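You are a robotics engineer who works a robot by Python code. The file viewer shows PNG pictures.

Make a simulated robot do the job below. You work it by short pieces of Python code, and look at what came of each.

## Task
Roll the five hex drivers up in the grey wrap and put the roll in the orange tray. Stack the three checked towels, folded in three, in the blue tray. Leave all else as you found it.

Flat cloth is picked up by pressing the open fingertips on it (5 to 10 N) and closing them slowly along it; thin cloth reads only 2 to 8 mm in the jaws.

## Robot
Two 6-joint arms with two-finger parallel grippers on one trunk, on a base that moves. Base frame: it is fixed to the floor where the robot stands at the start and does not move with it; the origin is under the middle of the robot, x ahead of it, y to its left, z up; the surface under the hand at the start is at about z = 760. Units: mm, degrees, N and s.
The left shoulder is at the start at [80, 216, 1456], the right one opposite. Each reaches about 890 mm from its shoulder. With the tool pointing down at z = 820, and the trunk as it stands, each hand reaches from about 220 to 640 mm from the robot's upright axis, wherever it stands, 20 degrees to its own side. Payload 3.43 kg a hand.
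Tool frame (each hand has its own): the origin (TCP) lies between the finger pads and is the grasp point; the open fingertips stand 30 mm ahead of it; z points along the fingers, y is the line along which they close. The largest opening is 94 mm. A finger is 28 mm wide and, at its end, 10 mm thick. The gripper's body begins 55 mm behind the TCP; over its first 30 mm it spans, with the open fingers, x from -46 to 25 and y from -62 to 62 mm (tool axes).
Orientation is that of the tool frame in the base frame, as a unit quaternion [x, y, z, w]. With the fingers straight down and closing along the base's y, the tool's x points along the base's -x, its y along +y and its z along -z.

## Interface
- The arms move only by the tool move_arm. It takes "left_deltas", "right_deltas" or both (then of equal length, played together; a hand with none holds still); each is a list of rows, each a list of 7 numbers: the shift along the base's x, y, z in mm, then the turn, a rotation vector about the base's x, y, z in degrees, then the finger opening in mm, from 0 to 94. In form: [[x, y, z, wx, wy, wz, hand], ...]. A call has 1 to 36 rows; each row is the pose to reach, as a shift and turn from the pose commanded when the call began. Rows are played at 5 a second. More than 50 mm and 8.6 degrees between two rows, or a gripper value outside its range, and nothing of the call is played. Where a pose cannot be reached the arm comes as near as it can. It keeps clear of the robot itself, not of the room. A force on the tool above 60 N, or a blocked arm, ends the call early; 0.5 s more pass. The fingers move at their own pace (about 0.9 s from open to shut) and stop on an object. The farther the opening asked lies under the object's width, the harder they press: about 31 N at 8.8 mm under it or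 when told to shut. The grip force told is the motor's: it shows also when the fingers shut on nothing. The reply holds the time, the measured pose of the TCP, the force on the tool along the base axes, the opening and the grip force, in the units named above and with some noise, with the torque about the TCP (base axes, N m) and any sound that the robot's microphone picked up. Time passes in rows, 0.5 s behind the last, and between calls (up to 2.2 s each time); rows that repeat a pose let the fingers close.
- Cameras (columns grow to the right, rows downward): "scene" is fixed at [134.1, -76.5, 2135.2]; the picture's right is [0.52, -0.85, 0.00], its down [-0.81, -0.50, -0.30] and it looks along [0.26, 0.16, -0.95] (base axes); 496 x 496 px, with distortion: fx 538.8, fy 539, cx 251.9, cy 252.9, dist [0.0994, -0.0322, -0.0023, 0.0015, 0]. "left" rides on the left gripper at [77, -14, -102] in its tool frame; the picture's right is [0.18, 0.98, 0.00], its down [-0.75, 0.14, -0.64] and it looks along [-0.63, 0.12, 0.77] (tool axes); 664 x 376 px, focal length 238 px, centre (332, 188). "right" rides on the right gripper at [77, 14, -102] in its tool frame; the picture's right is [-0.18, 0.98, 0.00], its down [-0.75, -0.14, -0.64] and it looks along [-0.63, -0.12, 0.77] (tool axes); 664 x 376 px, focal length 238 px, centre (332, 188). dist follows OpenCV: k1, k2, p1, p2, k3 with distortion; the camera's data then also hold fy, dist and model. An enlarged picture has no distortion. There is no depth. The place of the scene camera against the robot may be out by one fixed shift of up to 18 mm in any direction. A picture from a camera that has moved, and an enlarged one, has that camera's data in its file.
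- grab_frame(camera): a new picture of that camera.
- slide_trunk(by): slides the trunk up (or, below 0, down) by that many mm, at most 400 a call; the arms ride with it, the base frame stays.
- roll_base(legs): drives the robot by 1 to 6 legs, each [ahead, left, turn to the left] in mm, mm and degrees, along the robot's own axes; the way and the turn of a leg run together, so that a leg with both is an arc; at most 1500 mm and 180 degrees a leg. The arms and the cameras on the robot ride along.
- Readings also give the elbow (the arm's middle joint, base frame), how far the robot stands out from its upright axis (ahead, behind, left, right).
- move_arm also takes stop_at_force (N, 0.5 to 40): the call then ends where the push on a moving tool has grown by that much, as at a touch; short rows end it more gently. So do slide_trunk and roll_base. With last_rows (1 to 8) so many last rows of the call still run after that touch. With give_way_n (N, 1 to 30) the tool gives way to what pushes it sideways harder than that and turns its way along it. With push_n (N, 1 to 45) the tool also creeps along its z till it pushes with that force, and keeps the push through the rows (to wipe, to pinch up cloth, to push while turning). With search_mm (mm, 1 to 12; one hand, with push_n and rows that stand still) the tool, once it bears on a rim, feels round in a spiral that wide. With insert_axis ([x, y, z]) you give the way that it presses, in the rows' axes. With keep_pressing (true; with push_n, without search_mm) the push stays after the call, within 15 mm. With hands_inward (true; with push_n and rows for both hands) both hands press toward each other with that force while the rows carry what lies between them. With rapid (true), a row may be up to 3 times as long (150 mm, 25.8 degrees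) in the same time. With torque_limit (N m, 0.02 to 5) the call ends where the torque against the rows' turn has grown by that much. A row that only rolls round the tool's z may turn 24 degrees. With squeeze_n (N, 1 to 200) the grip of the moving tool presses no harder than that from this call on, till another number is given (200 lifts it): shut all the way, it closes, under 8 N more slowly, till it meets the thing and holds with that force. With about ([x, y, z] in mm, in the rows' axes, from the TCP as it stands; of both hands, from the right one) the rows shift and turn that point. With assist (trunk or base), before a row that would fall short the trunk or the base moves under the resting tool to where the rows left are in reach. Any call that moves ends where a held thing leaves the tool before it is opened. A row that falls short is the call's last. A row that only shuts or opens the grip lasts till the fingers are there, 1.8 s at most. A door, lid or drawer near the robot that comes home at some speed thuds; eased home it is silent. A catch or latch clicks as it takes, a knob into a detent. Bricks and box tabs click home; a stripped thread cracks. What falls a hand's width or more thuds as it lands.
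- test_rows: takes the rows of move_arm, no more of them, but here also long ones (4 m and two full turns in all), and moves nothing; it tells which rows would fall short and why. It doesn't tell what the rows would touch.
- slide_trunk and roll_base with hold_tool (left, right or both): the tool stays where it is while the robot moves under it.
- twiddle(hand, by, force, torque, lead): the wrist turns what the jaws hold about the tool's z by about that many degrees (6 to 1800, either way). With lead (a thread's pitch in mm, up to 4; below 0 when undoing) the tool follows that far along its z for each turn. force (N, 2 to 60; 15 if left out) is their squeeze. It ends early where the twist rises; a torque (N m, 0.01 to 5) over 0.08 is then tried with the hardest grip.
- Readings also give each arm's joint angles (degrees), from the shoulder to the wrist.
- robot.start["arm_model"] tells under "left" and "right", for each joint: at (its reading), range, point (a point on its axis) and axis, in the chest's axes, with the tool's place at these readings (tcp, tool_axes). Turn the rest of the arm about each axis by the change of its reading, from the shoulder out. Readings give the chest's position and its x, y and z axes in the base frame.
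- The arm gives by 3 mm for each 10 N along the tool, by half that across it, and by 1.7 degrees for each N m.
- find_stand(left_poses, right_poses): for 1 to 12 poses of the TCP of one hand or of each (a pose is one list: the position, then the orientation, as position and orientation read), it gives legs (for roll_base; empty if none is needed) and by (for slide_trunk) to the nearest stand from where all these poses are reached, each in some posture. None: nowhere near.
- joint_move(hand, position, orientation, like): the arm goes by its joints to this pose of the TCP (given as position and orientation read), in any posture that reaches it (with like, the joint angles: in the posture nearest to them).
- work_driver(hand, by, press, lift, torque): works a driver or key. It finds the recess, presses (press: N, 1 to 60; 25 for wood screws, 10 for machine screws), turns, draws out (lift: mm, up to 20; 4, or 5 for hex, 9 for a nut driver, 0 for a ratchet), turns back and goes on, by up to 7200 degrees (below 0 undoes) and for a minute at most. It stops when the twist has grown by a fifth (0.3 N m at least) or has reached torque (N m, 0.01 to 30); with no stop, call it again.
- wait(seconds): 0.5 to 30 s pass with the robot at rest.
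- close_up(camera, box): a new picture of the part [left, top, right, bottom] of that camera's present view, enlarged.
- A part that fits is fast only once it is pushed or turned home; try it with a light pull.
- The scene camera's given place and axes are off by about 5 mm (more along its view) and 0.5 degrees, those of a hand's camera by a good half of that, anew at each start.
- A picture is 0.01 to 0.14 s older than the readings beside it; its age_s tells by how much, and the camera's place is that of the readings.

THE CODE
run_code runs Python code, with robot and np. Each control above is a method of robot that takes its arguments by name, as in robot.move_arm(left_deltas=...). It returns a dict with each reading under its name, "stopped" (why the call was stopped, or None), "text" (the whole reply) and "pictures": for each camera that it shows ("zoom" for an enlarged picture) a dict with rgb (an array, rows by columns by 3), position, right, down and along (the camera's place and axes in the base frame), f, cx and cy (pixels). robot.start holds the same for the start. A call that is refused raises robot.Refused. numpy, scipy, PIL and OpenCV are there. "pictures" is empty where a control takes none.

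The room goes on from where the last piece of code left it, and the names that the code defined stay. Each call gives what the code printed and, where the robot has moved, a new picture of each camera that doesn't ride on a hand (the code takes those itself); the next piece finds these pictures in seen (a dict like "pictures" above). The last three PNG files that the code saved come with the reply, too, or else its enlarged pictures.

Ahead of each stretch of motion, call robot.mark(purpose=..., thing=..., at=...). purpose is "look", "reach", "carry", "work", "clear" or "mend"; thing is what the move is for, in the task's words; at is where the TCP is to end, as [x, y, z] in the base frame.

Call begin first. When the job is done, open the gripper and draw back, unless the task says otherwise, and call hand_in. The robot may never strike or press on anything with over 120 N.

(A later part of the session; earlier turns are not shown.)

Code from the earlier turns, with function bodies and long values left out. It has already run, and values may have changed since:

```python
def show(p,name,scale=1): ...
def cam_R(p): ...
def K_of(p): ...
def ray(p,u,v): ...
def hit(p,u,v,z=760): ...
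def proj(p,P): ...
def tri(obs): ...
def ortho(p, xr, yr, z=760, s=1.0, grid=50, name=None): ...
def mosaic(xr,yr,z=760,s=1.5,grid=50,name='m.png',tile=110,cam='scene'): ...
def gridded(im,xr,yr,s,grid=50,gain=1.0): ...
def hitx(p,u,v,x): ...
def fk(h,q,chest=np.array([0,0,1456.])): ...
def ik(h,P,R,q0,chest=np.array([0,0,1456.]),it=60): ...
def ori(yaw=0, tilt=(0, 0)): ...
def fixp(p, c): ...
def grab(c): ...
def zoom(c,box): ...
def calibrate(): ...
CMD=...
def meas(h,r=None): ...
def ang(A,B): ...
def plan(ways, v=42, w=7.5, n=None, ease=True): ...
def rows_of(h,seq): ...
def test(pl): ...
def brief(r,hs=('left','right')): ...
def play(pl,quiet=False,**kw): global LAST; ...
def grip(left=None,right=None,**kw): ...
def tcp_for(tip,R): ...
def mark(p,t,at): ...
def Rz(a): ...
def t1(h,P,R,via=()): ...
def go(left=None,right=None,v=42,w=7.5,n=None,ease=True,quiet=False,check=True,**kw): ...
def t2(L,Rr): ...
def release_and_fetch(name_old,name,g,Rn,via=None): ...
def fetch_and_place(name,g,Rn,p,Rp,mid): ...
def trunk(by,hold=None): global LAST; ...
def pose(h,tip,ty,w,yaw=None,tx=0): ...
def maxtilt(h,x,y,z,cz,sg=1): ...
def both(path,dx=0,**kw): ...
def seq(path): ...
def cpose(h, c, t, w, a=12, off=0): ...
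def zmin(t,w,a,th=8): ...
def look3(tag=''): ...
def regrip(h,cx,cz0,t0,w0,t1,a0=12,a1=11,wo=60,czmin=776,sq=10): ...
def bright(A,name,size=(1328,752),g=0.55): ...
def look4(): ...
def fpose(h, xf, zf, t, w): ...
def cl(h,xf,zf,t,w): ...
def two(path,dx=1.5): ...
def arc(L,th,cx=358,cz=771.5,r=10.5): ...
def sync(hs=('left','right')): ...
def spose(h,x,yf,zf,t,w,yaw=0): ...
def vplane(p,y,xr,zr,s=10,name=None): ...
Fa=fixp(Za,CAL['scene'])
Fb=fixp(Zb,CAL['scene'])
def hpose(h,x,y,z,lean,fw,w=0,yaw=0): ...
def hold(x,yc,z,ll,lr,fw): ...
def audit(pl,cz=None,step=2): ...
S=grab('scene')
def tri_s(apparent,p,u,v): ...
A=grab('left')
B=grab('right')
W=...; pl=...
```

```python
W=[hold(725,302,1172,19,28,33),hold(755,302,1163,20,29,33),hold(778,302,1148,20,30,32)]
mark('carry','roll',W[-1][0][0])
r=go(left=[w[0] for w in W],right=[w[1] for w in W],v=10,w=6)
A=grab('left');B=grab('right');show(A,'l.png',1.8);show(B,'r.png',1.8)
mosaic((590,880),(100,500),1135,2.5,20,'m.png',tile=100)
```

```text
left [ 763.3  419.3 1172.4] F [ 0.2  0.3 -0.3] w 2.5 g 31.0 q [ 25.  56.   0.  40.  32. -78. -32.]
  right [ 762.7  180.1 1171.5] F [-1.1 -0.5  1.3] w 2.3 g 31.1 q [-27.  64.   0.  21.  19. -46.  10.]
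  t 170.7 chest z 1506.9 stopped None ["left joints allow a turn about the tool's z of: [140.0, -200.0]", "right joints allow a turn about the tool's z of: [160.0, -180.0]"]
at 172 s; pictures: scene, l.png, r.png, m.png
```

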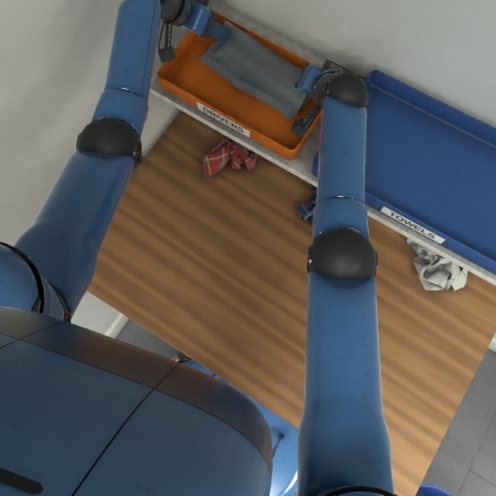

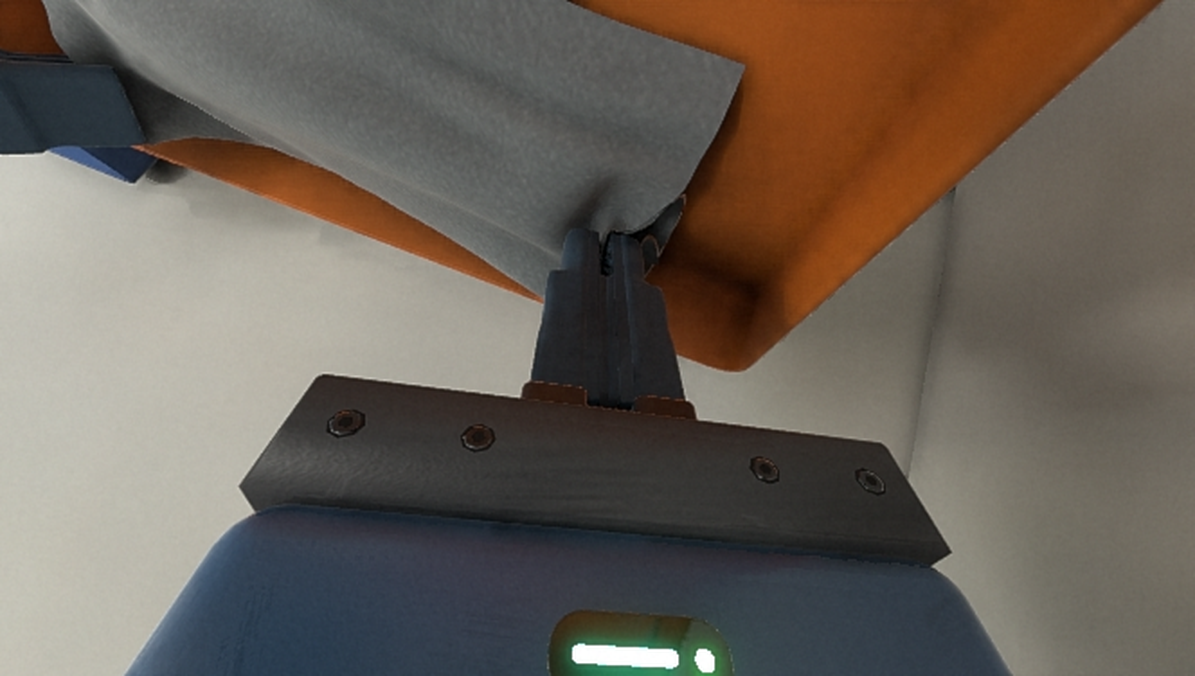

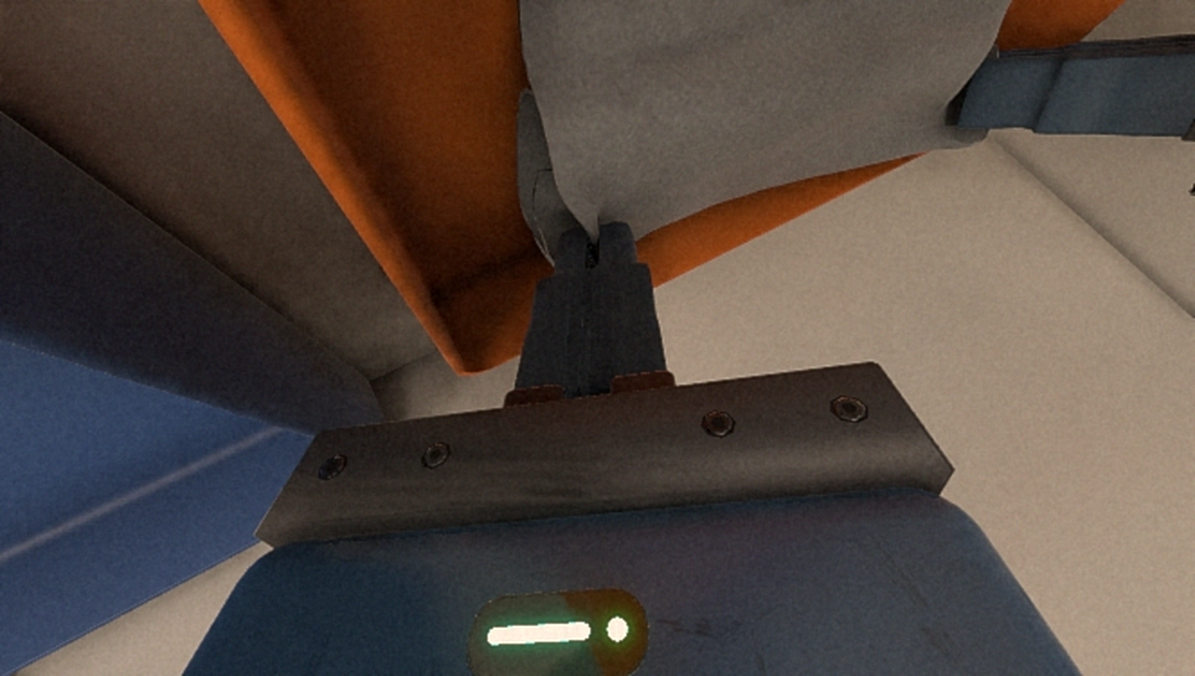

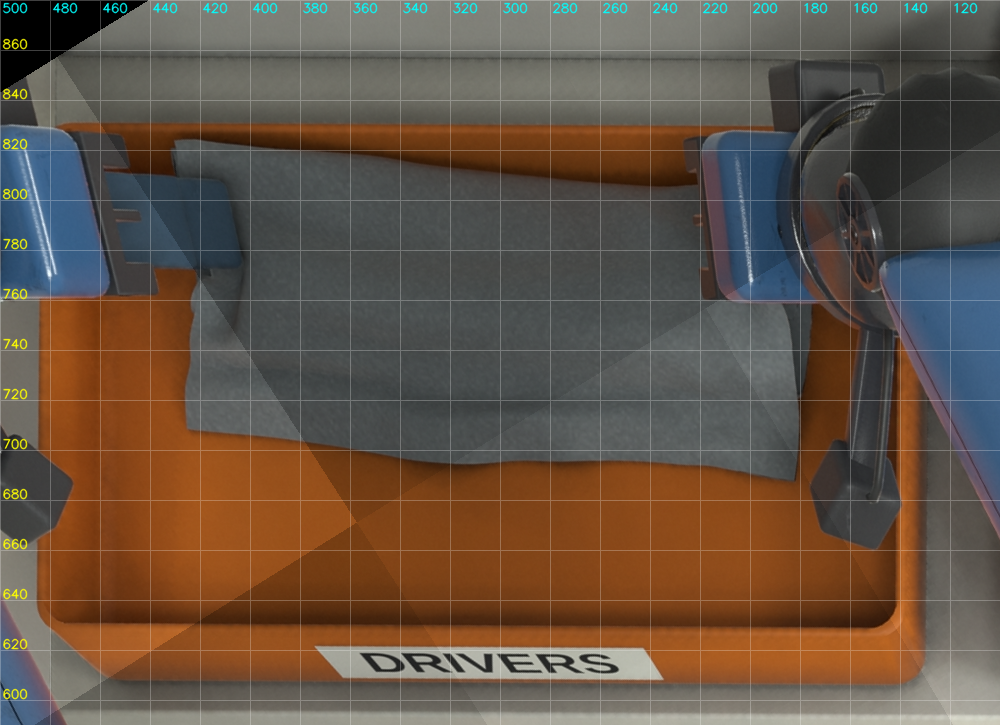

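```python
W=[hold(768,302,1180,20,29,33),hold(735,302,1194,20,28,34),hold(690,302,1192,20,28,34),hold(684,302,1178,20,28,33),hold(708,302,1166,20,29,30),hold(740,302,1150,20,31,28),hold(766,302,1138,20,32,28)]
pl=plan({'left':[w[0] for w in W],'right':[w[1] for w in W]},v=[12,14,14,9,10,10,9],w=6)
t=test(pl);print(t);audit(pl);assert 'every row' in t
mark('work','roll',W[-1][0][0])
r=play(pl)
A=grab('left');B=grab('right');show(A,'l.png',1.8);show(B,'r.png',1.8)
mosaic((590,880),(100,500),1135,2.5,20,'m.png',tile=100)
```

```text
every row is in reach
  left least clearance (31, 20, 'cam', [639.0, 440.0, 1216.0], 1120) max y 537
  right least clearance (24, 20, 'cam', [641.0, 137.0, 1207.0], 1120) max y 207
  left [ 753.   418.1 1163.4] F [-0.2  1.  -0.3] w 2.5 g 31.4 q [ 25.  56.   0.  40.  30. -80. -31.]
  right [ 752.1  179.1 1162.6] F [-0.6 -0.5  0.5] w 2.3 g 30.8 q [-26.  65.   0.  19.  24. -48.   8.]
  t 176.5 chest z 1506.9 stopped None ["left joints allow a turn about the tool's z of: [140.0, -200.0]", "right joints allow a turn about the tool's z of: [170.0, -180.0]"]
at 177 s; pictures: scene, l.png, r.png, m.png
```

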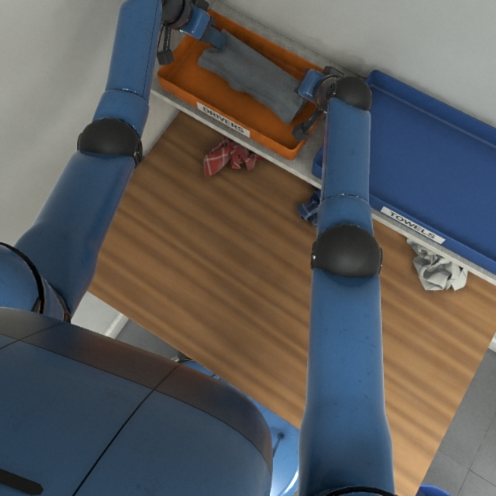

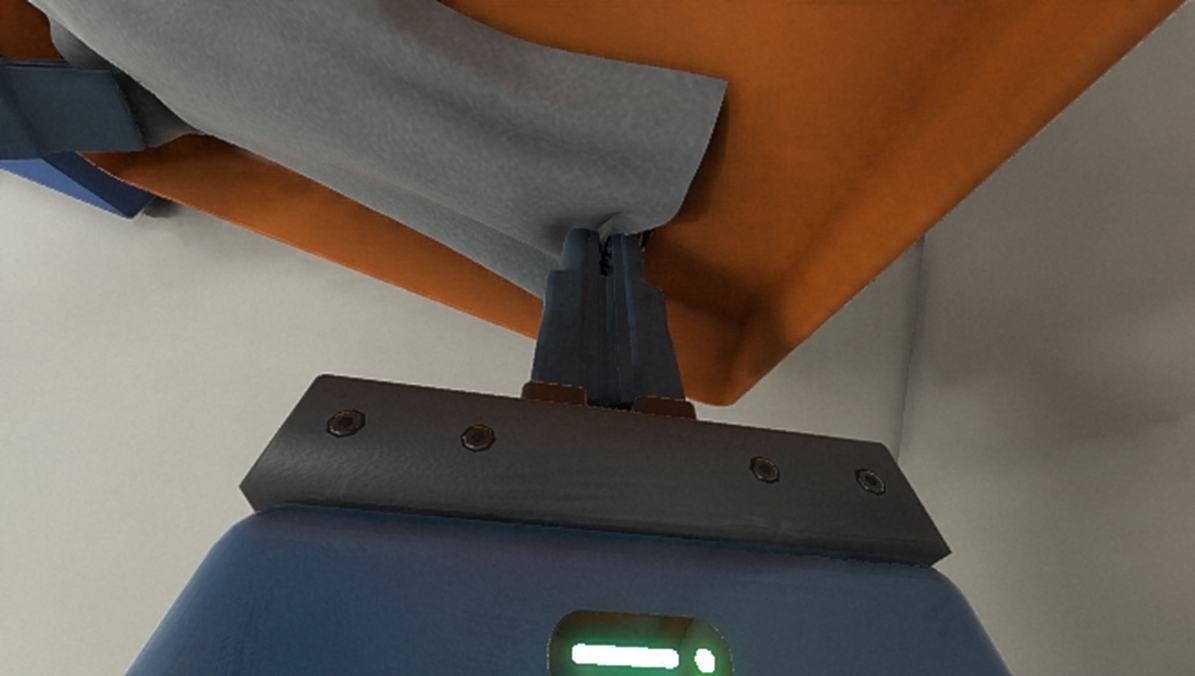

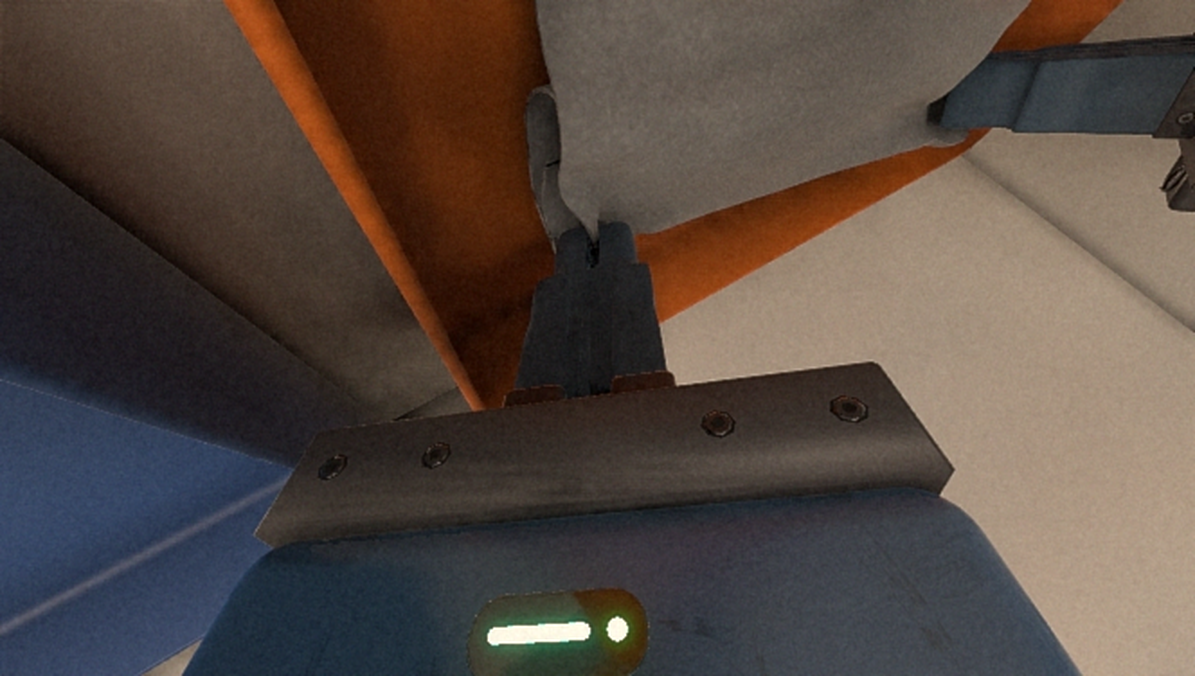

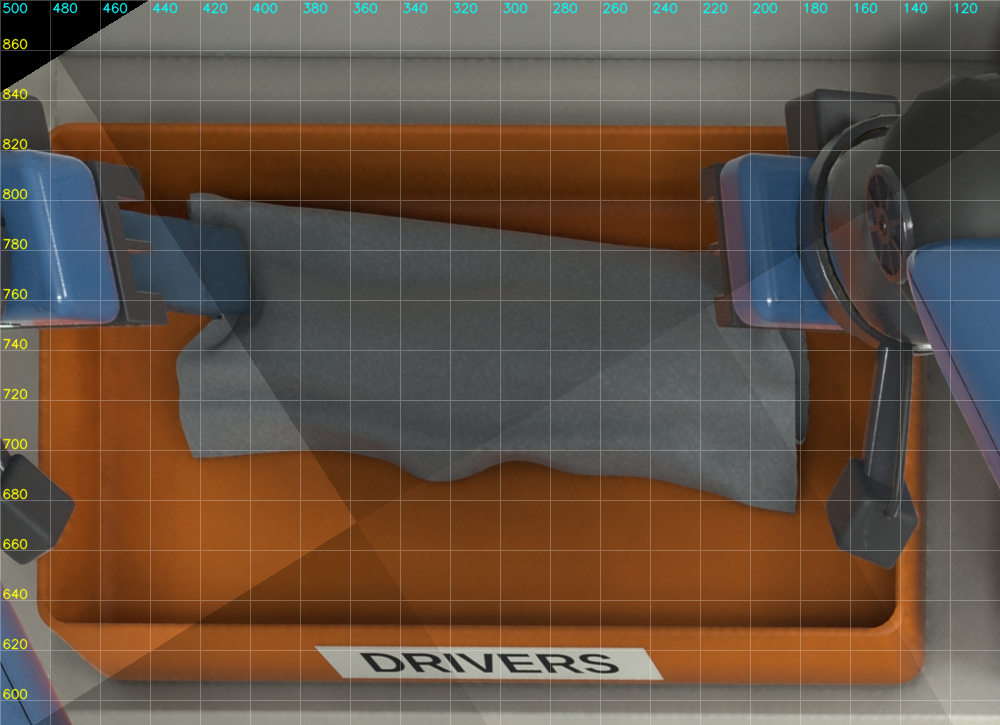

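```python
pl={}
for h,s in(('left',1),('right',-1)):
    P,R,_=CMD[h]
    pl[h]=[(P+[0,0,3],R,14),(P+[0,s*1,4],R,14),(P+[0,s*5,6]-4*R[:,2],R,14),(P+[0,s*9,8]-12*R[:,2],R,14),(P+[0,s*10,10]-26*R[:,2],R,14),(P+[-8,s*2,14]-48*R[:,2],R,14),(P+[-22,-s*10,20]-68*R[:,2],R,14),(P+[-32,-s*16,24]-78*R[:,2],R,14)]
t=test(pl);print(t);audit(pl);assert 'every row' in t
mark('clear','roll',pl['left'][-1][0])
r=play(pl)
A=grab('left');B=grab('right');show(A,'l.png',1.8);show(B,'r.png',1.8)
mosaic((590,880),(100,500),1135,2.5,20,'m.png',tile=100)
```

```text
every row is in reach
  left least clearance (34, 0, 'cam', [639.0, 440.0, 1219.0], 1120) max y 556
  right least clearance (27, 0, 'cam', [641.0, 137.0, 1210.0], 1120) max y 201
  left [ 686.3  429.2 1252.5] F [ 1.4  1.7 -1.2] w 13.5 g 0.1 q [  29.   49.    0.   72.   32. -103.  -22.]
  right [ 689.   153.7 1244.4] F [-0.4 -1.8  0.3] w 14.4 g 0.0 q [-26.  47.   0.  70.  18. -80.  21.]
  t 179.3 chest z 1506.9 stopped None ["left joints allow a turn about the tool's z of: [150.0, -190.0]", "right joints allow a turn about the tool's z of: [150.0, -190.0]"]
at 179 s; pictures: scene, l.png, r.png, m.png
```

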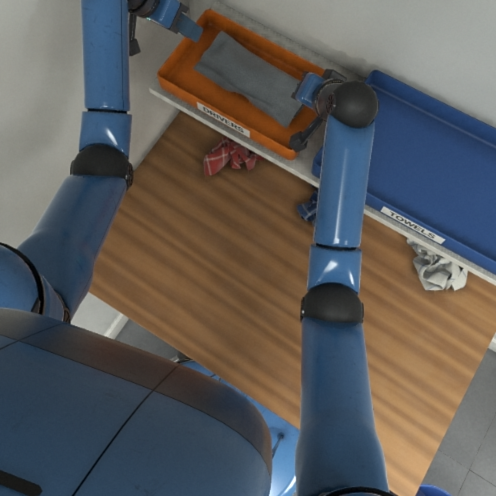

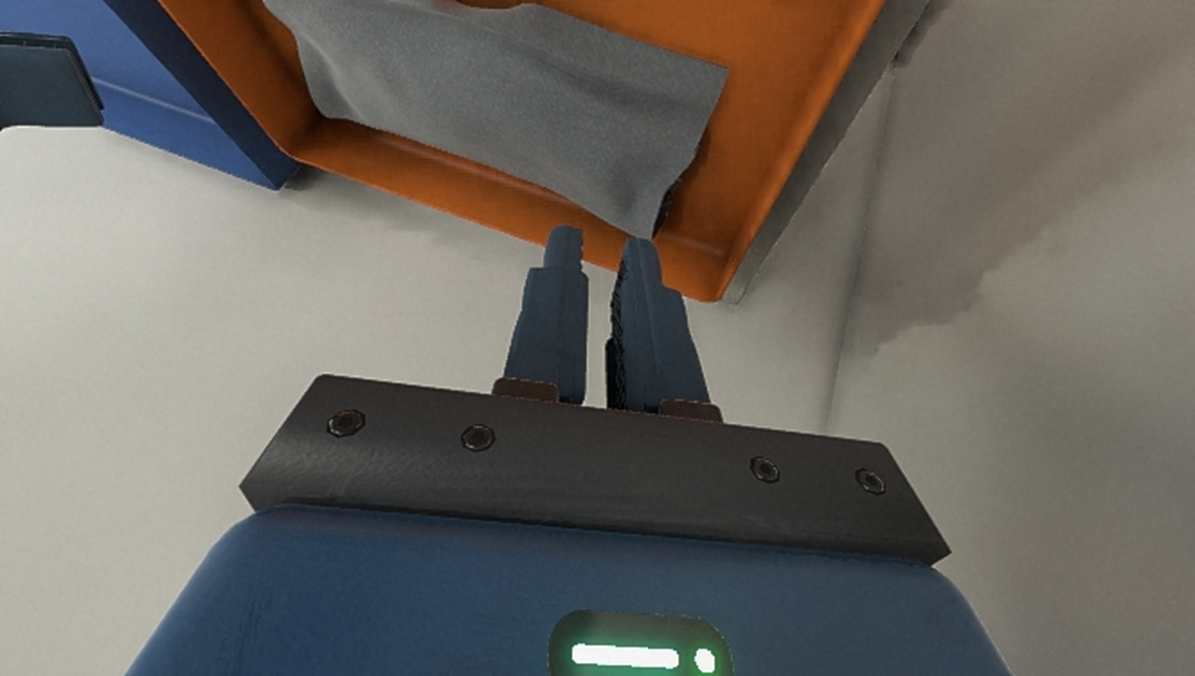

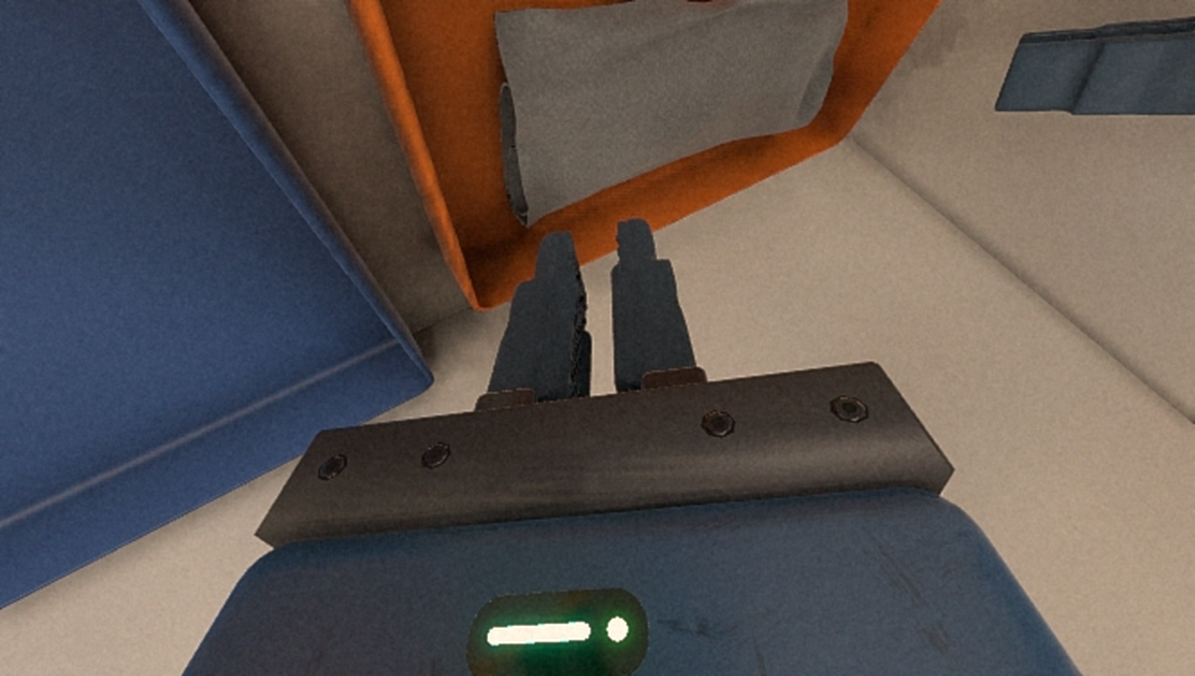

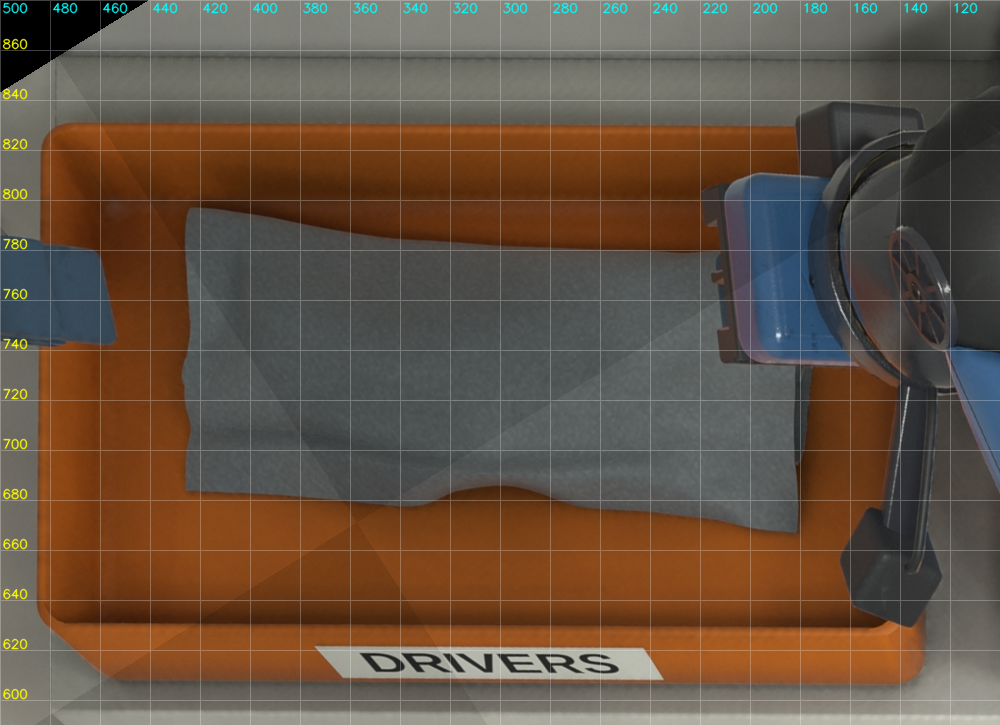

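```python
A=zoom('left',[330,20,440,150]);B=zoom('right',[250,0,350,135]);bright(A,'l.png',(1328,752),.5);bright(B,'r.png',(1328,752),.5)
Fl=grab('left');Fr=grab('right')
print('BR',tri([(Fb,432/2,280/2),(Fr,483/1.8,308/1.8)]),'BL',tri([(Fa,550/2,73/2),(Fl,715/1.8,300/1.8)]),'blue',tri([(Fb,665/2,215/2),(Fr,433/1.8,381/1.8)]))
S=grab('scene');print('tail corner L',tri_s((683.5,426,1135),Fl,727/1.8,68/1.8),'R',tri_s((667,181,1135),Fr,496/1.8,13/1.8))
```

```text
BR (array([ 819.2,  140. , 1145.7]), [1.4243858016239128, 1.424385801623934]) BL (array([ 814. ,  470.3, 1151.4]), [0.9820438500768737, 0.9820438500767341]) blue (array([ 873.3,   90.5, 1149.1]), [0.9586519440226281, 0.9586519440226515])
tail corner L (array([ 691.2,  433.5, 1119.5]), [0.7780582161479823, 0.7780582161478096]) R (array([ 672.3,  183.9, 1123.4]), [0.859430384469724, 0.8594303844696904])
at 179 s; pictures: l.png, r.png
```

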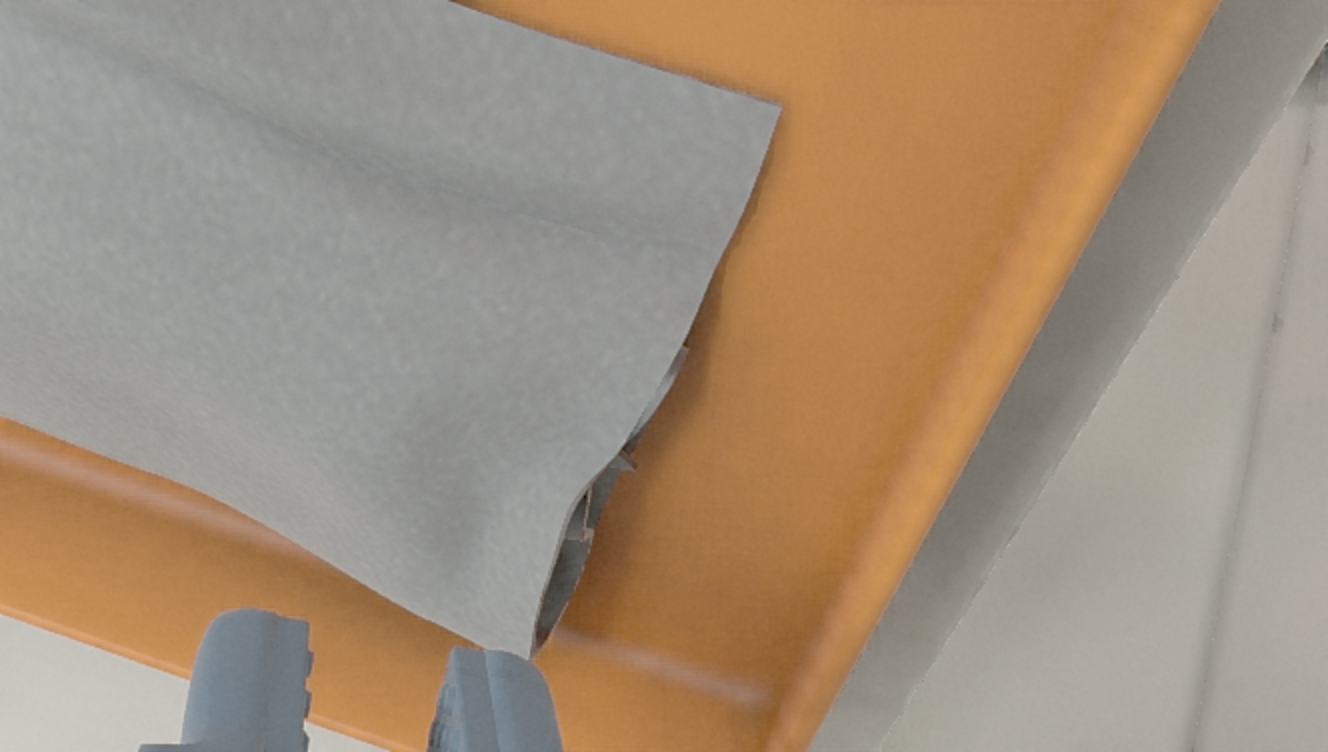

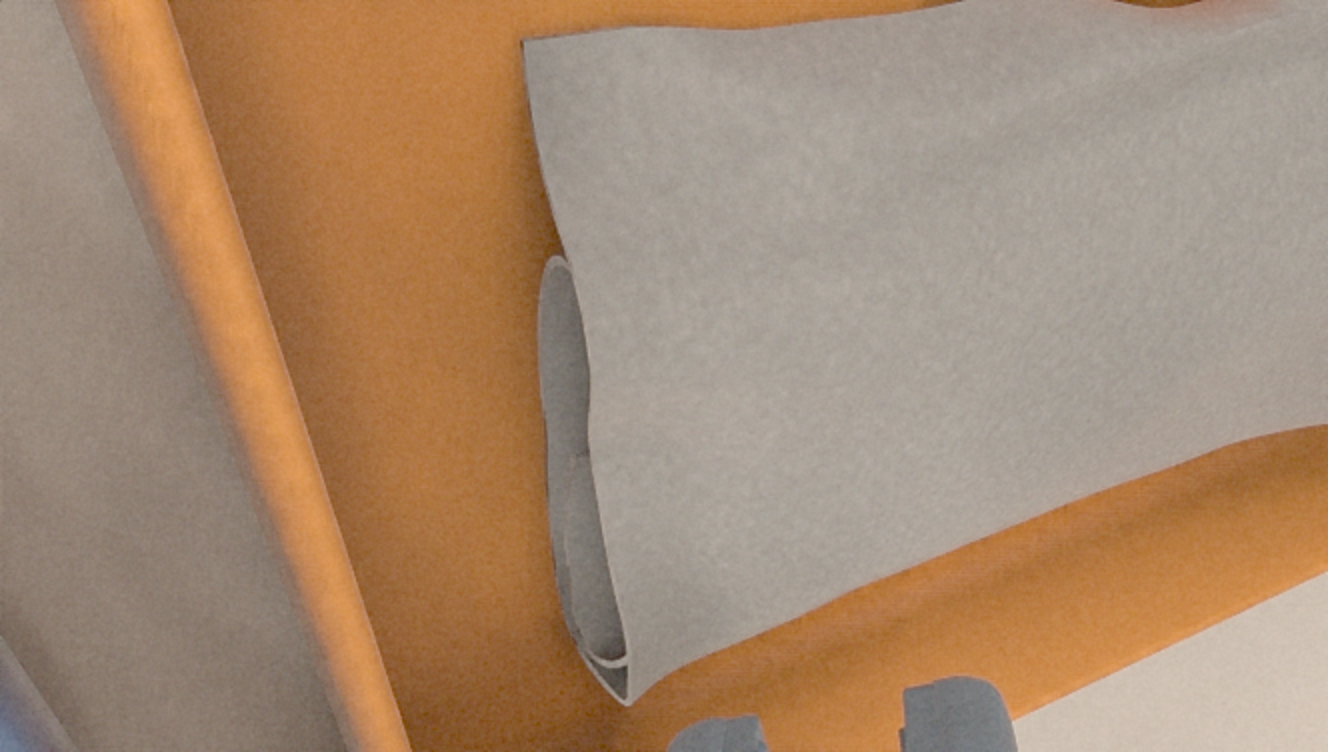

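```python
sync()
Lw=[hpose('left',705,360,1215,8,22,60),hpose('left',724,310,1190,0,16,88),hpose('left',727,308,1160,0,15,88)]
Rw=[hpose('right',640,100,1250,26,36,30),hpose('right',540,-20,1235,15,42,40),hpose('right',490,-110,1200,8,42,40)]
pl=plan({'left':Lw,'right':Rw},v=[40,40,35],w=7)
t=test(pl);print(t);audit(pl);assert 'every row' in t
mark('work','roll',Lw[-1][0])
play(pl,quiet=True)
r=go(left=[hpose('left',727,308,1138,0,15,88)],v=2.5,ease=False,stop_at_force=5)
P,R=meas('left');print('tip',P+30*R[:,2])
A=grab('left');show(A,'l.png',1.8)
```

```text
sync left [-1.1 -0.2  0.9]
  sync right [-1.  -0.6  1.5]
every row is in reach
  left least clearance (66, 10, 'hand', [701.0, 308.0, 1257.0], 1120) max y 523
  right least clearance (82, 0, 'hand', [646.0, 104.0, 1305.0], 1120) max y 162
  left [ 719.8  308.1 1166.4] F [0.4 0.3 1.7] w 86.2 g 0.8 q [  9.  46.   0.  66.   3. -97.  -8.]
  t 186.1 chest z 1506.9 stopped None ["left joints allow a turn about the tool's z of: [160.0, -180.0]"]
tip [ 727.5  307.9 1137.4]
at 186 s; pictures: scene, l.png
```

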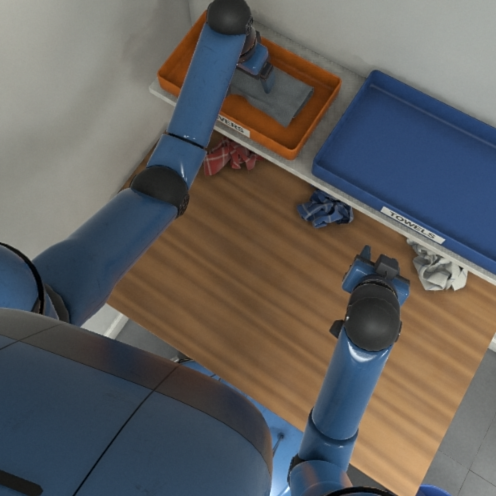

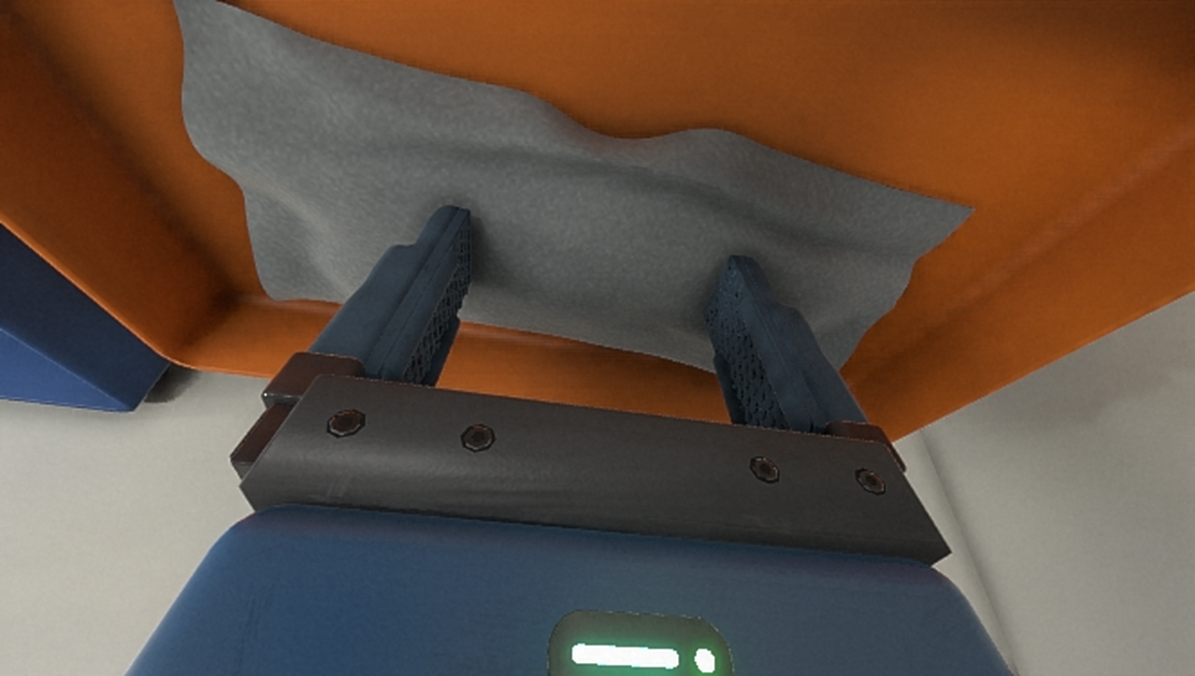

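```python
print(CMD)
S=grab('scene'); L=grab('left'); Rr=grab('right')
show(S,'s.png',2); show(L,'l.png',2); show(Rr,'r.png',2)
```

```text
{'left': [array([ 719.2,  308. , 1167. ]), array([[-1. ,  0. ,  0.3],
       [ 0. ,  1. ,  0. ],
       [-0.3,  0. , -1. ]]), 88.0], 'right': [array([ 470.1, -114.2, 1222.1]), array([[-0.7, -0.1,  0.7],
       [-0. ,  1. ,  0.1],
       [-0.7,  0.1, -0.7]]), 40.0]}
at 186 s; pictures: s.png, l.png, r.png
```

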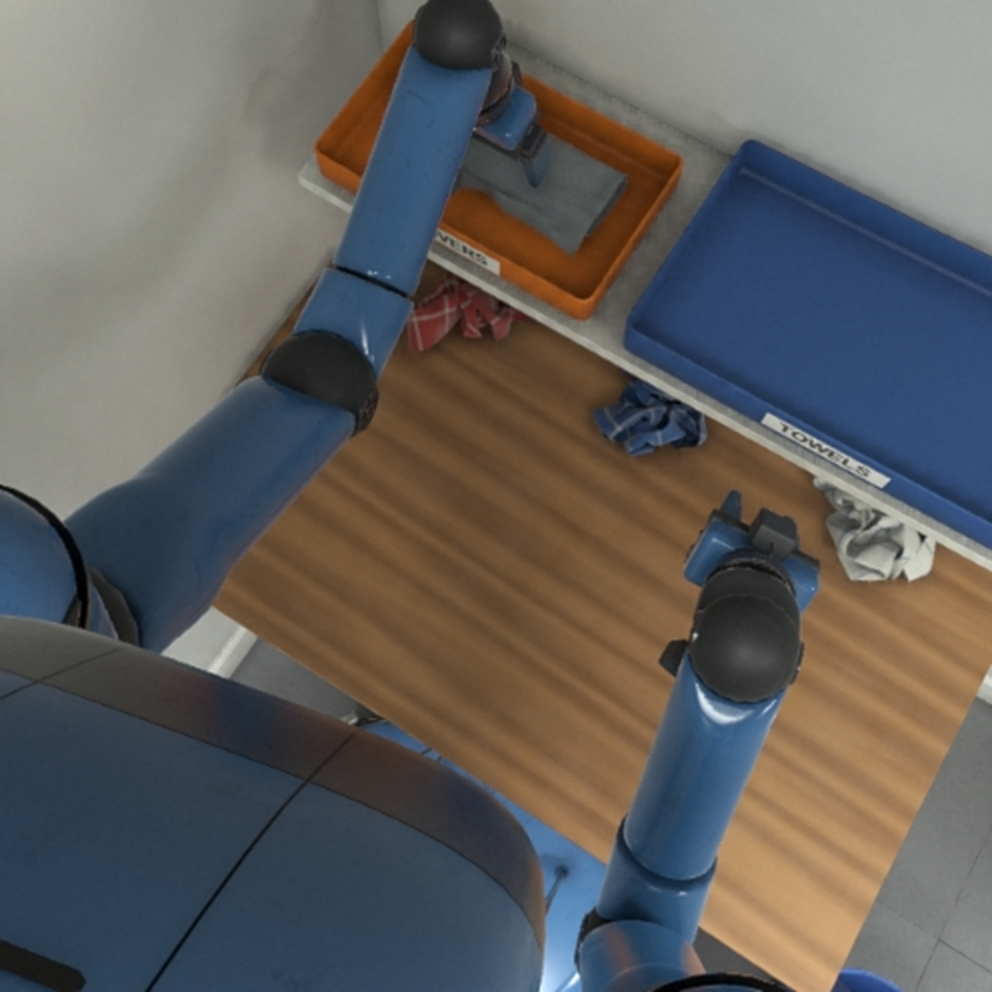

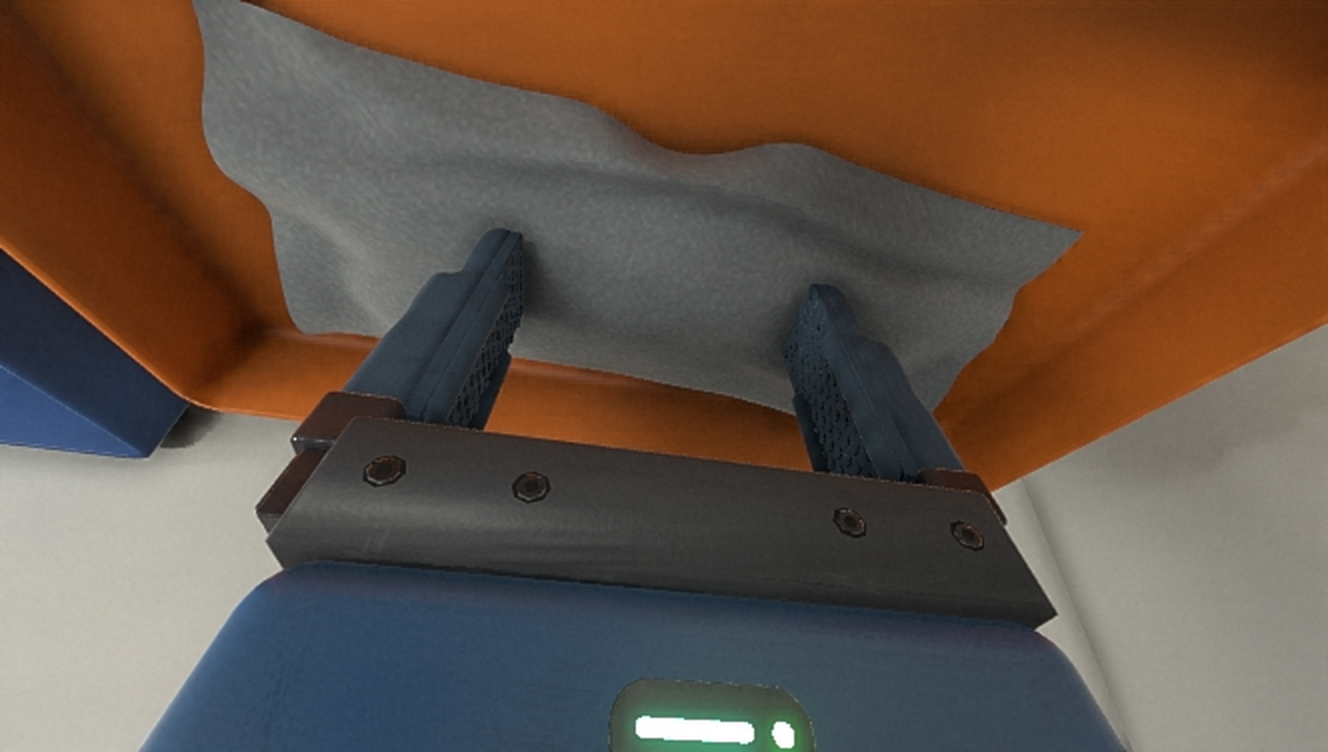

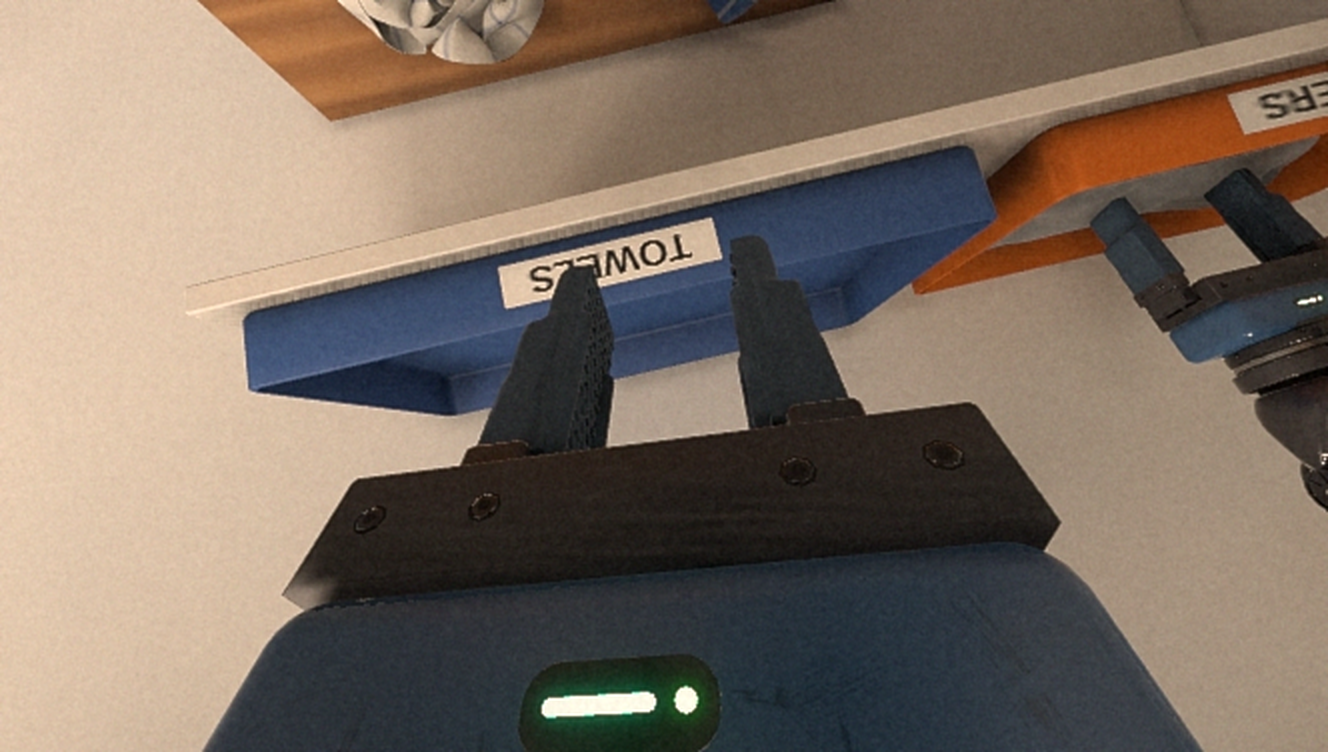

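```python
mark('work','roll of hex drivers in grey wrap',hpose('left',757,308,1137,0,17,88)[0])
r=go(left=[hpose('left',757,308,1137,0,17,88)],v=10,stop_at_force=12)
L=grab('left'); show(L,'l.png',2)
m=mosaic((590,880),(100,500),1135,s=2.5,grid=50,name='m.png')
z=zoom('right',(480,40,664,180)); show(z,'z.png',1.5)
```

```text
left [ 748.5  307.1 1168.4] F [-2.1  1.2  4.4] w 88.1 g 0.0 q [  9.  50.   0.  57.   3. -91.  -8.]
  t 187.8 chest z 1506.9 stopped None ["left joints allow a turn about the tool's z of: [160.0, -180.0]"]
at 188 s; pictures: scene, l.png, m.png, z.png
```

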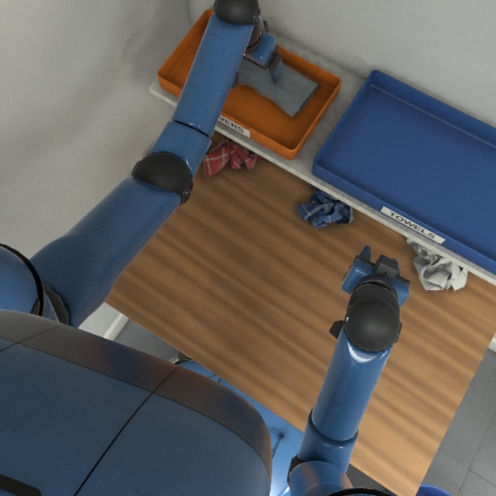

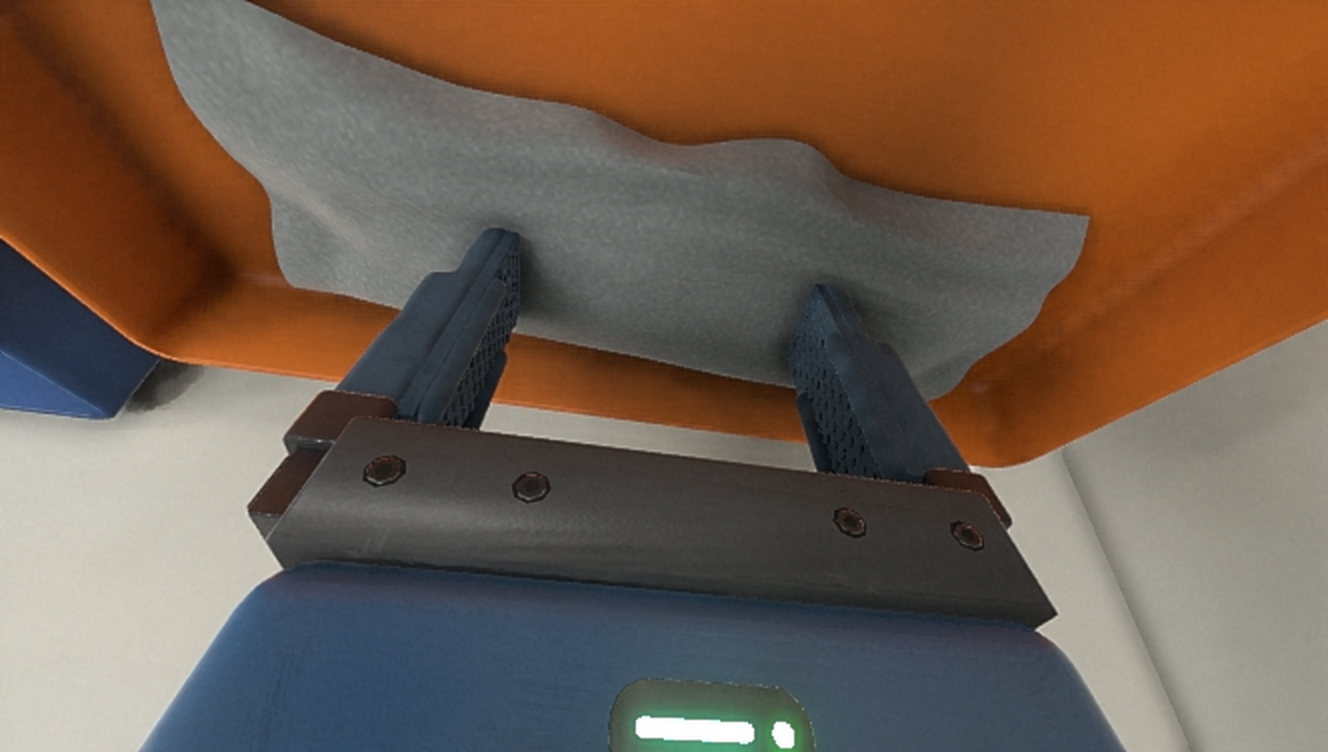

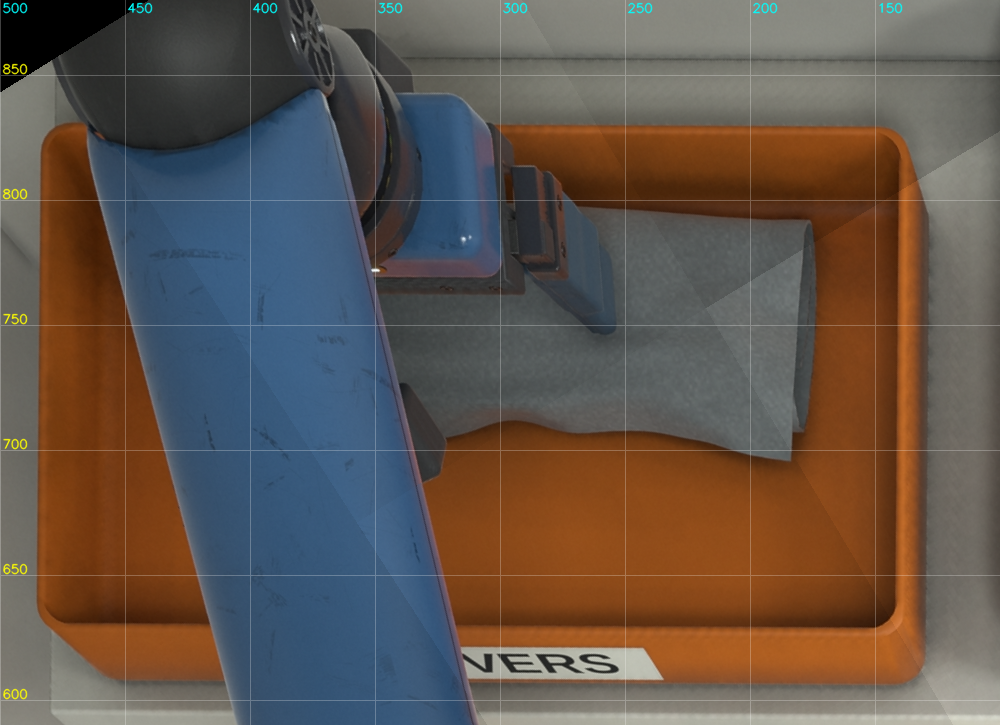

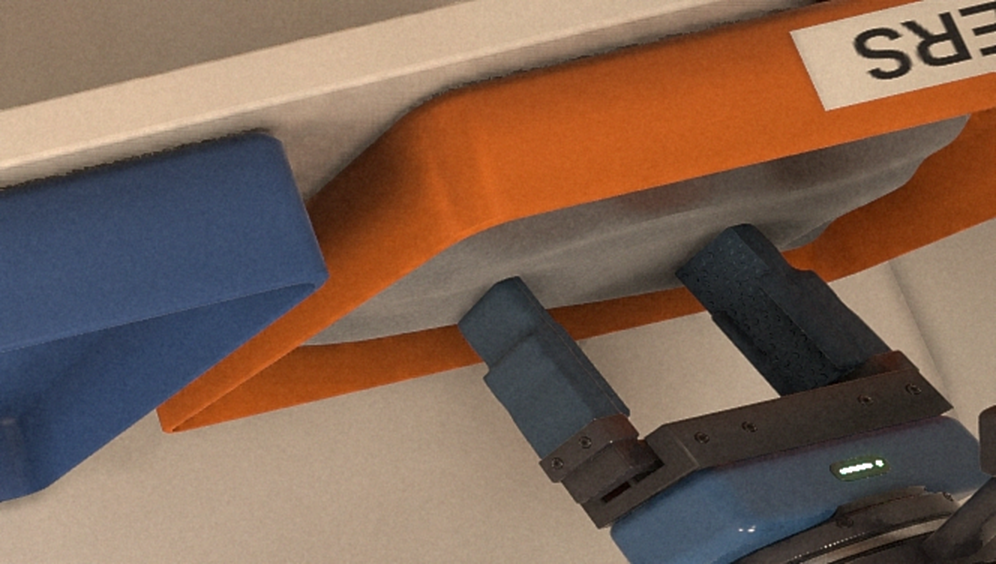

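```python
r=go(left=[hpose('left',773,308,1137,0,19,88)],v=10,stop_at_force=12)
L=grab('left'); show(L,'l.png',2)
m=mosaic((590,880),(100,500),1135,s=2.5,grid=50,name='m.png')
z=zoom('right',(480,40,664,180)); show(z,'z.png',1.5)
```

```text
left [ 762.5  307.9 1168.7] F [-1.8  1.3  6.9] w 88.1 g 0.2 q [  9.  52.   0.  54.   3. -87.  -9.]
  t 189.0 chest z 1506.9 stopped None ["left joints allow a turn about the tool's z of: [160.0, -180.0]"]
at 190 s; pictures: scene, l.png, m.png, z.png
```

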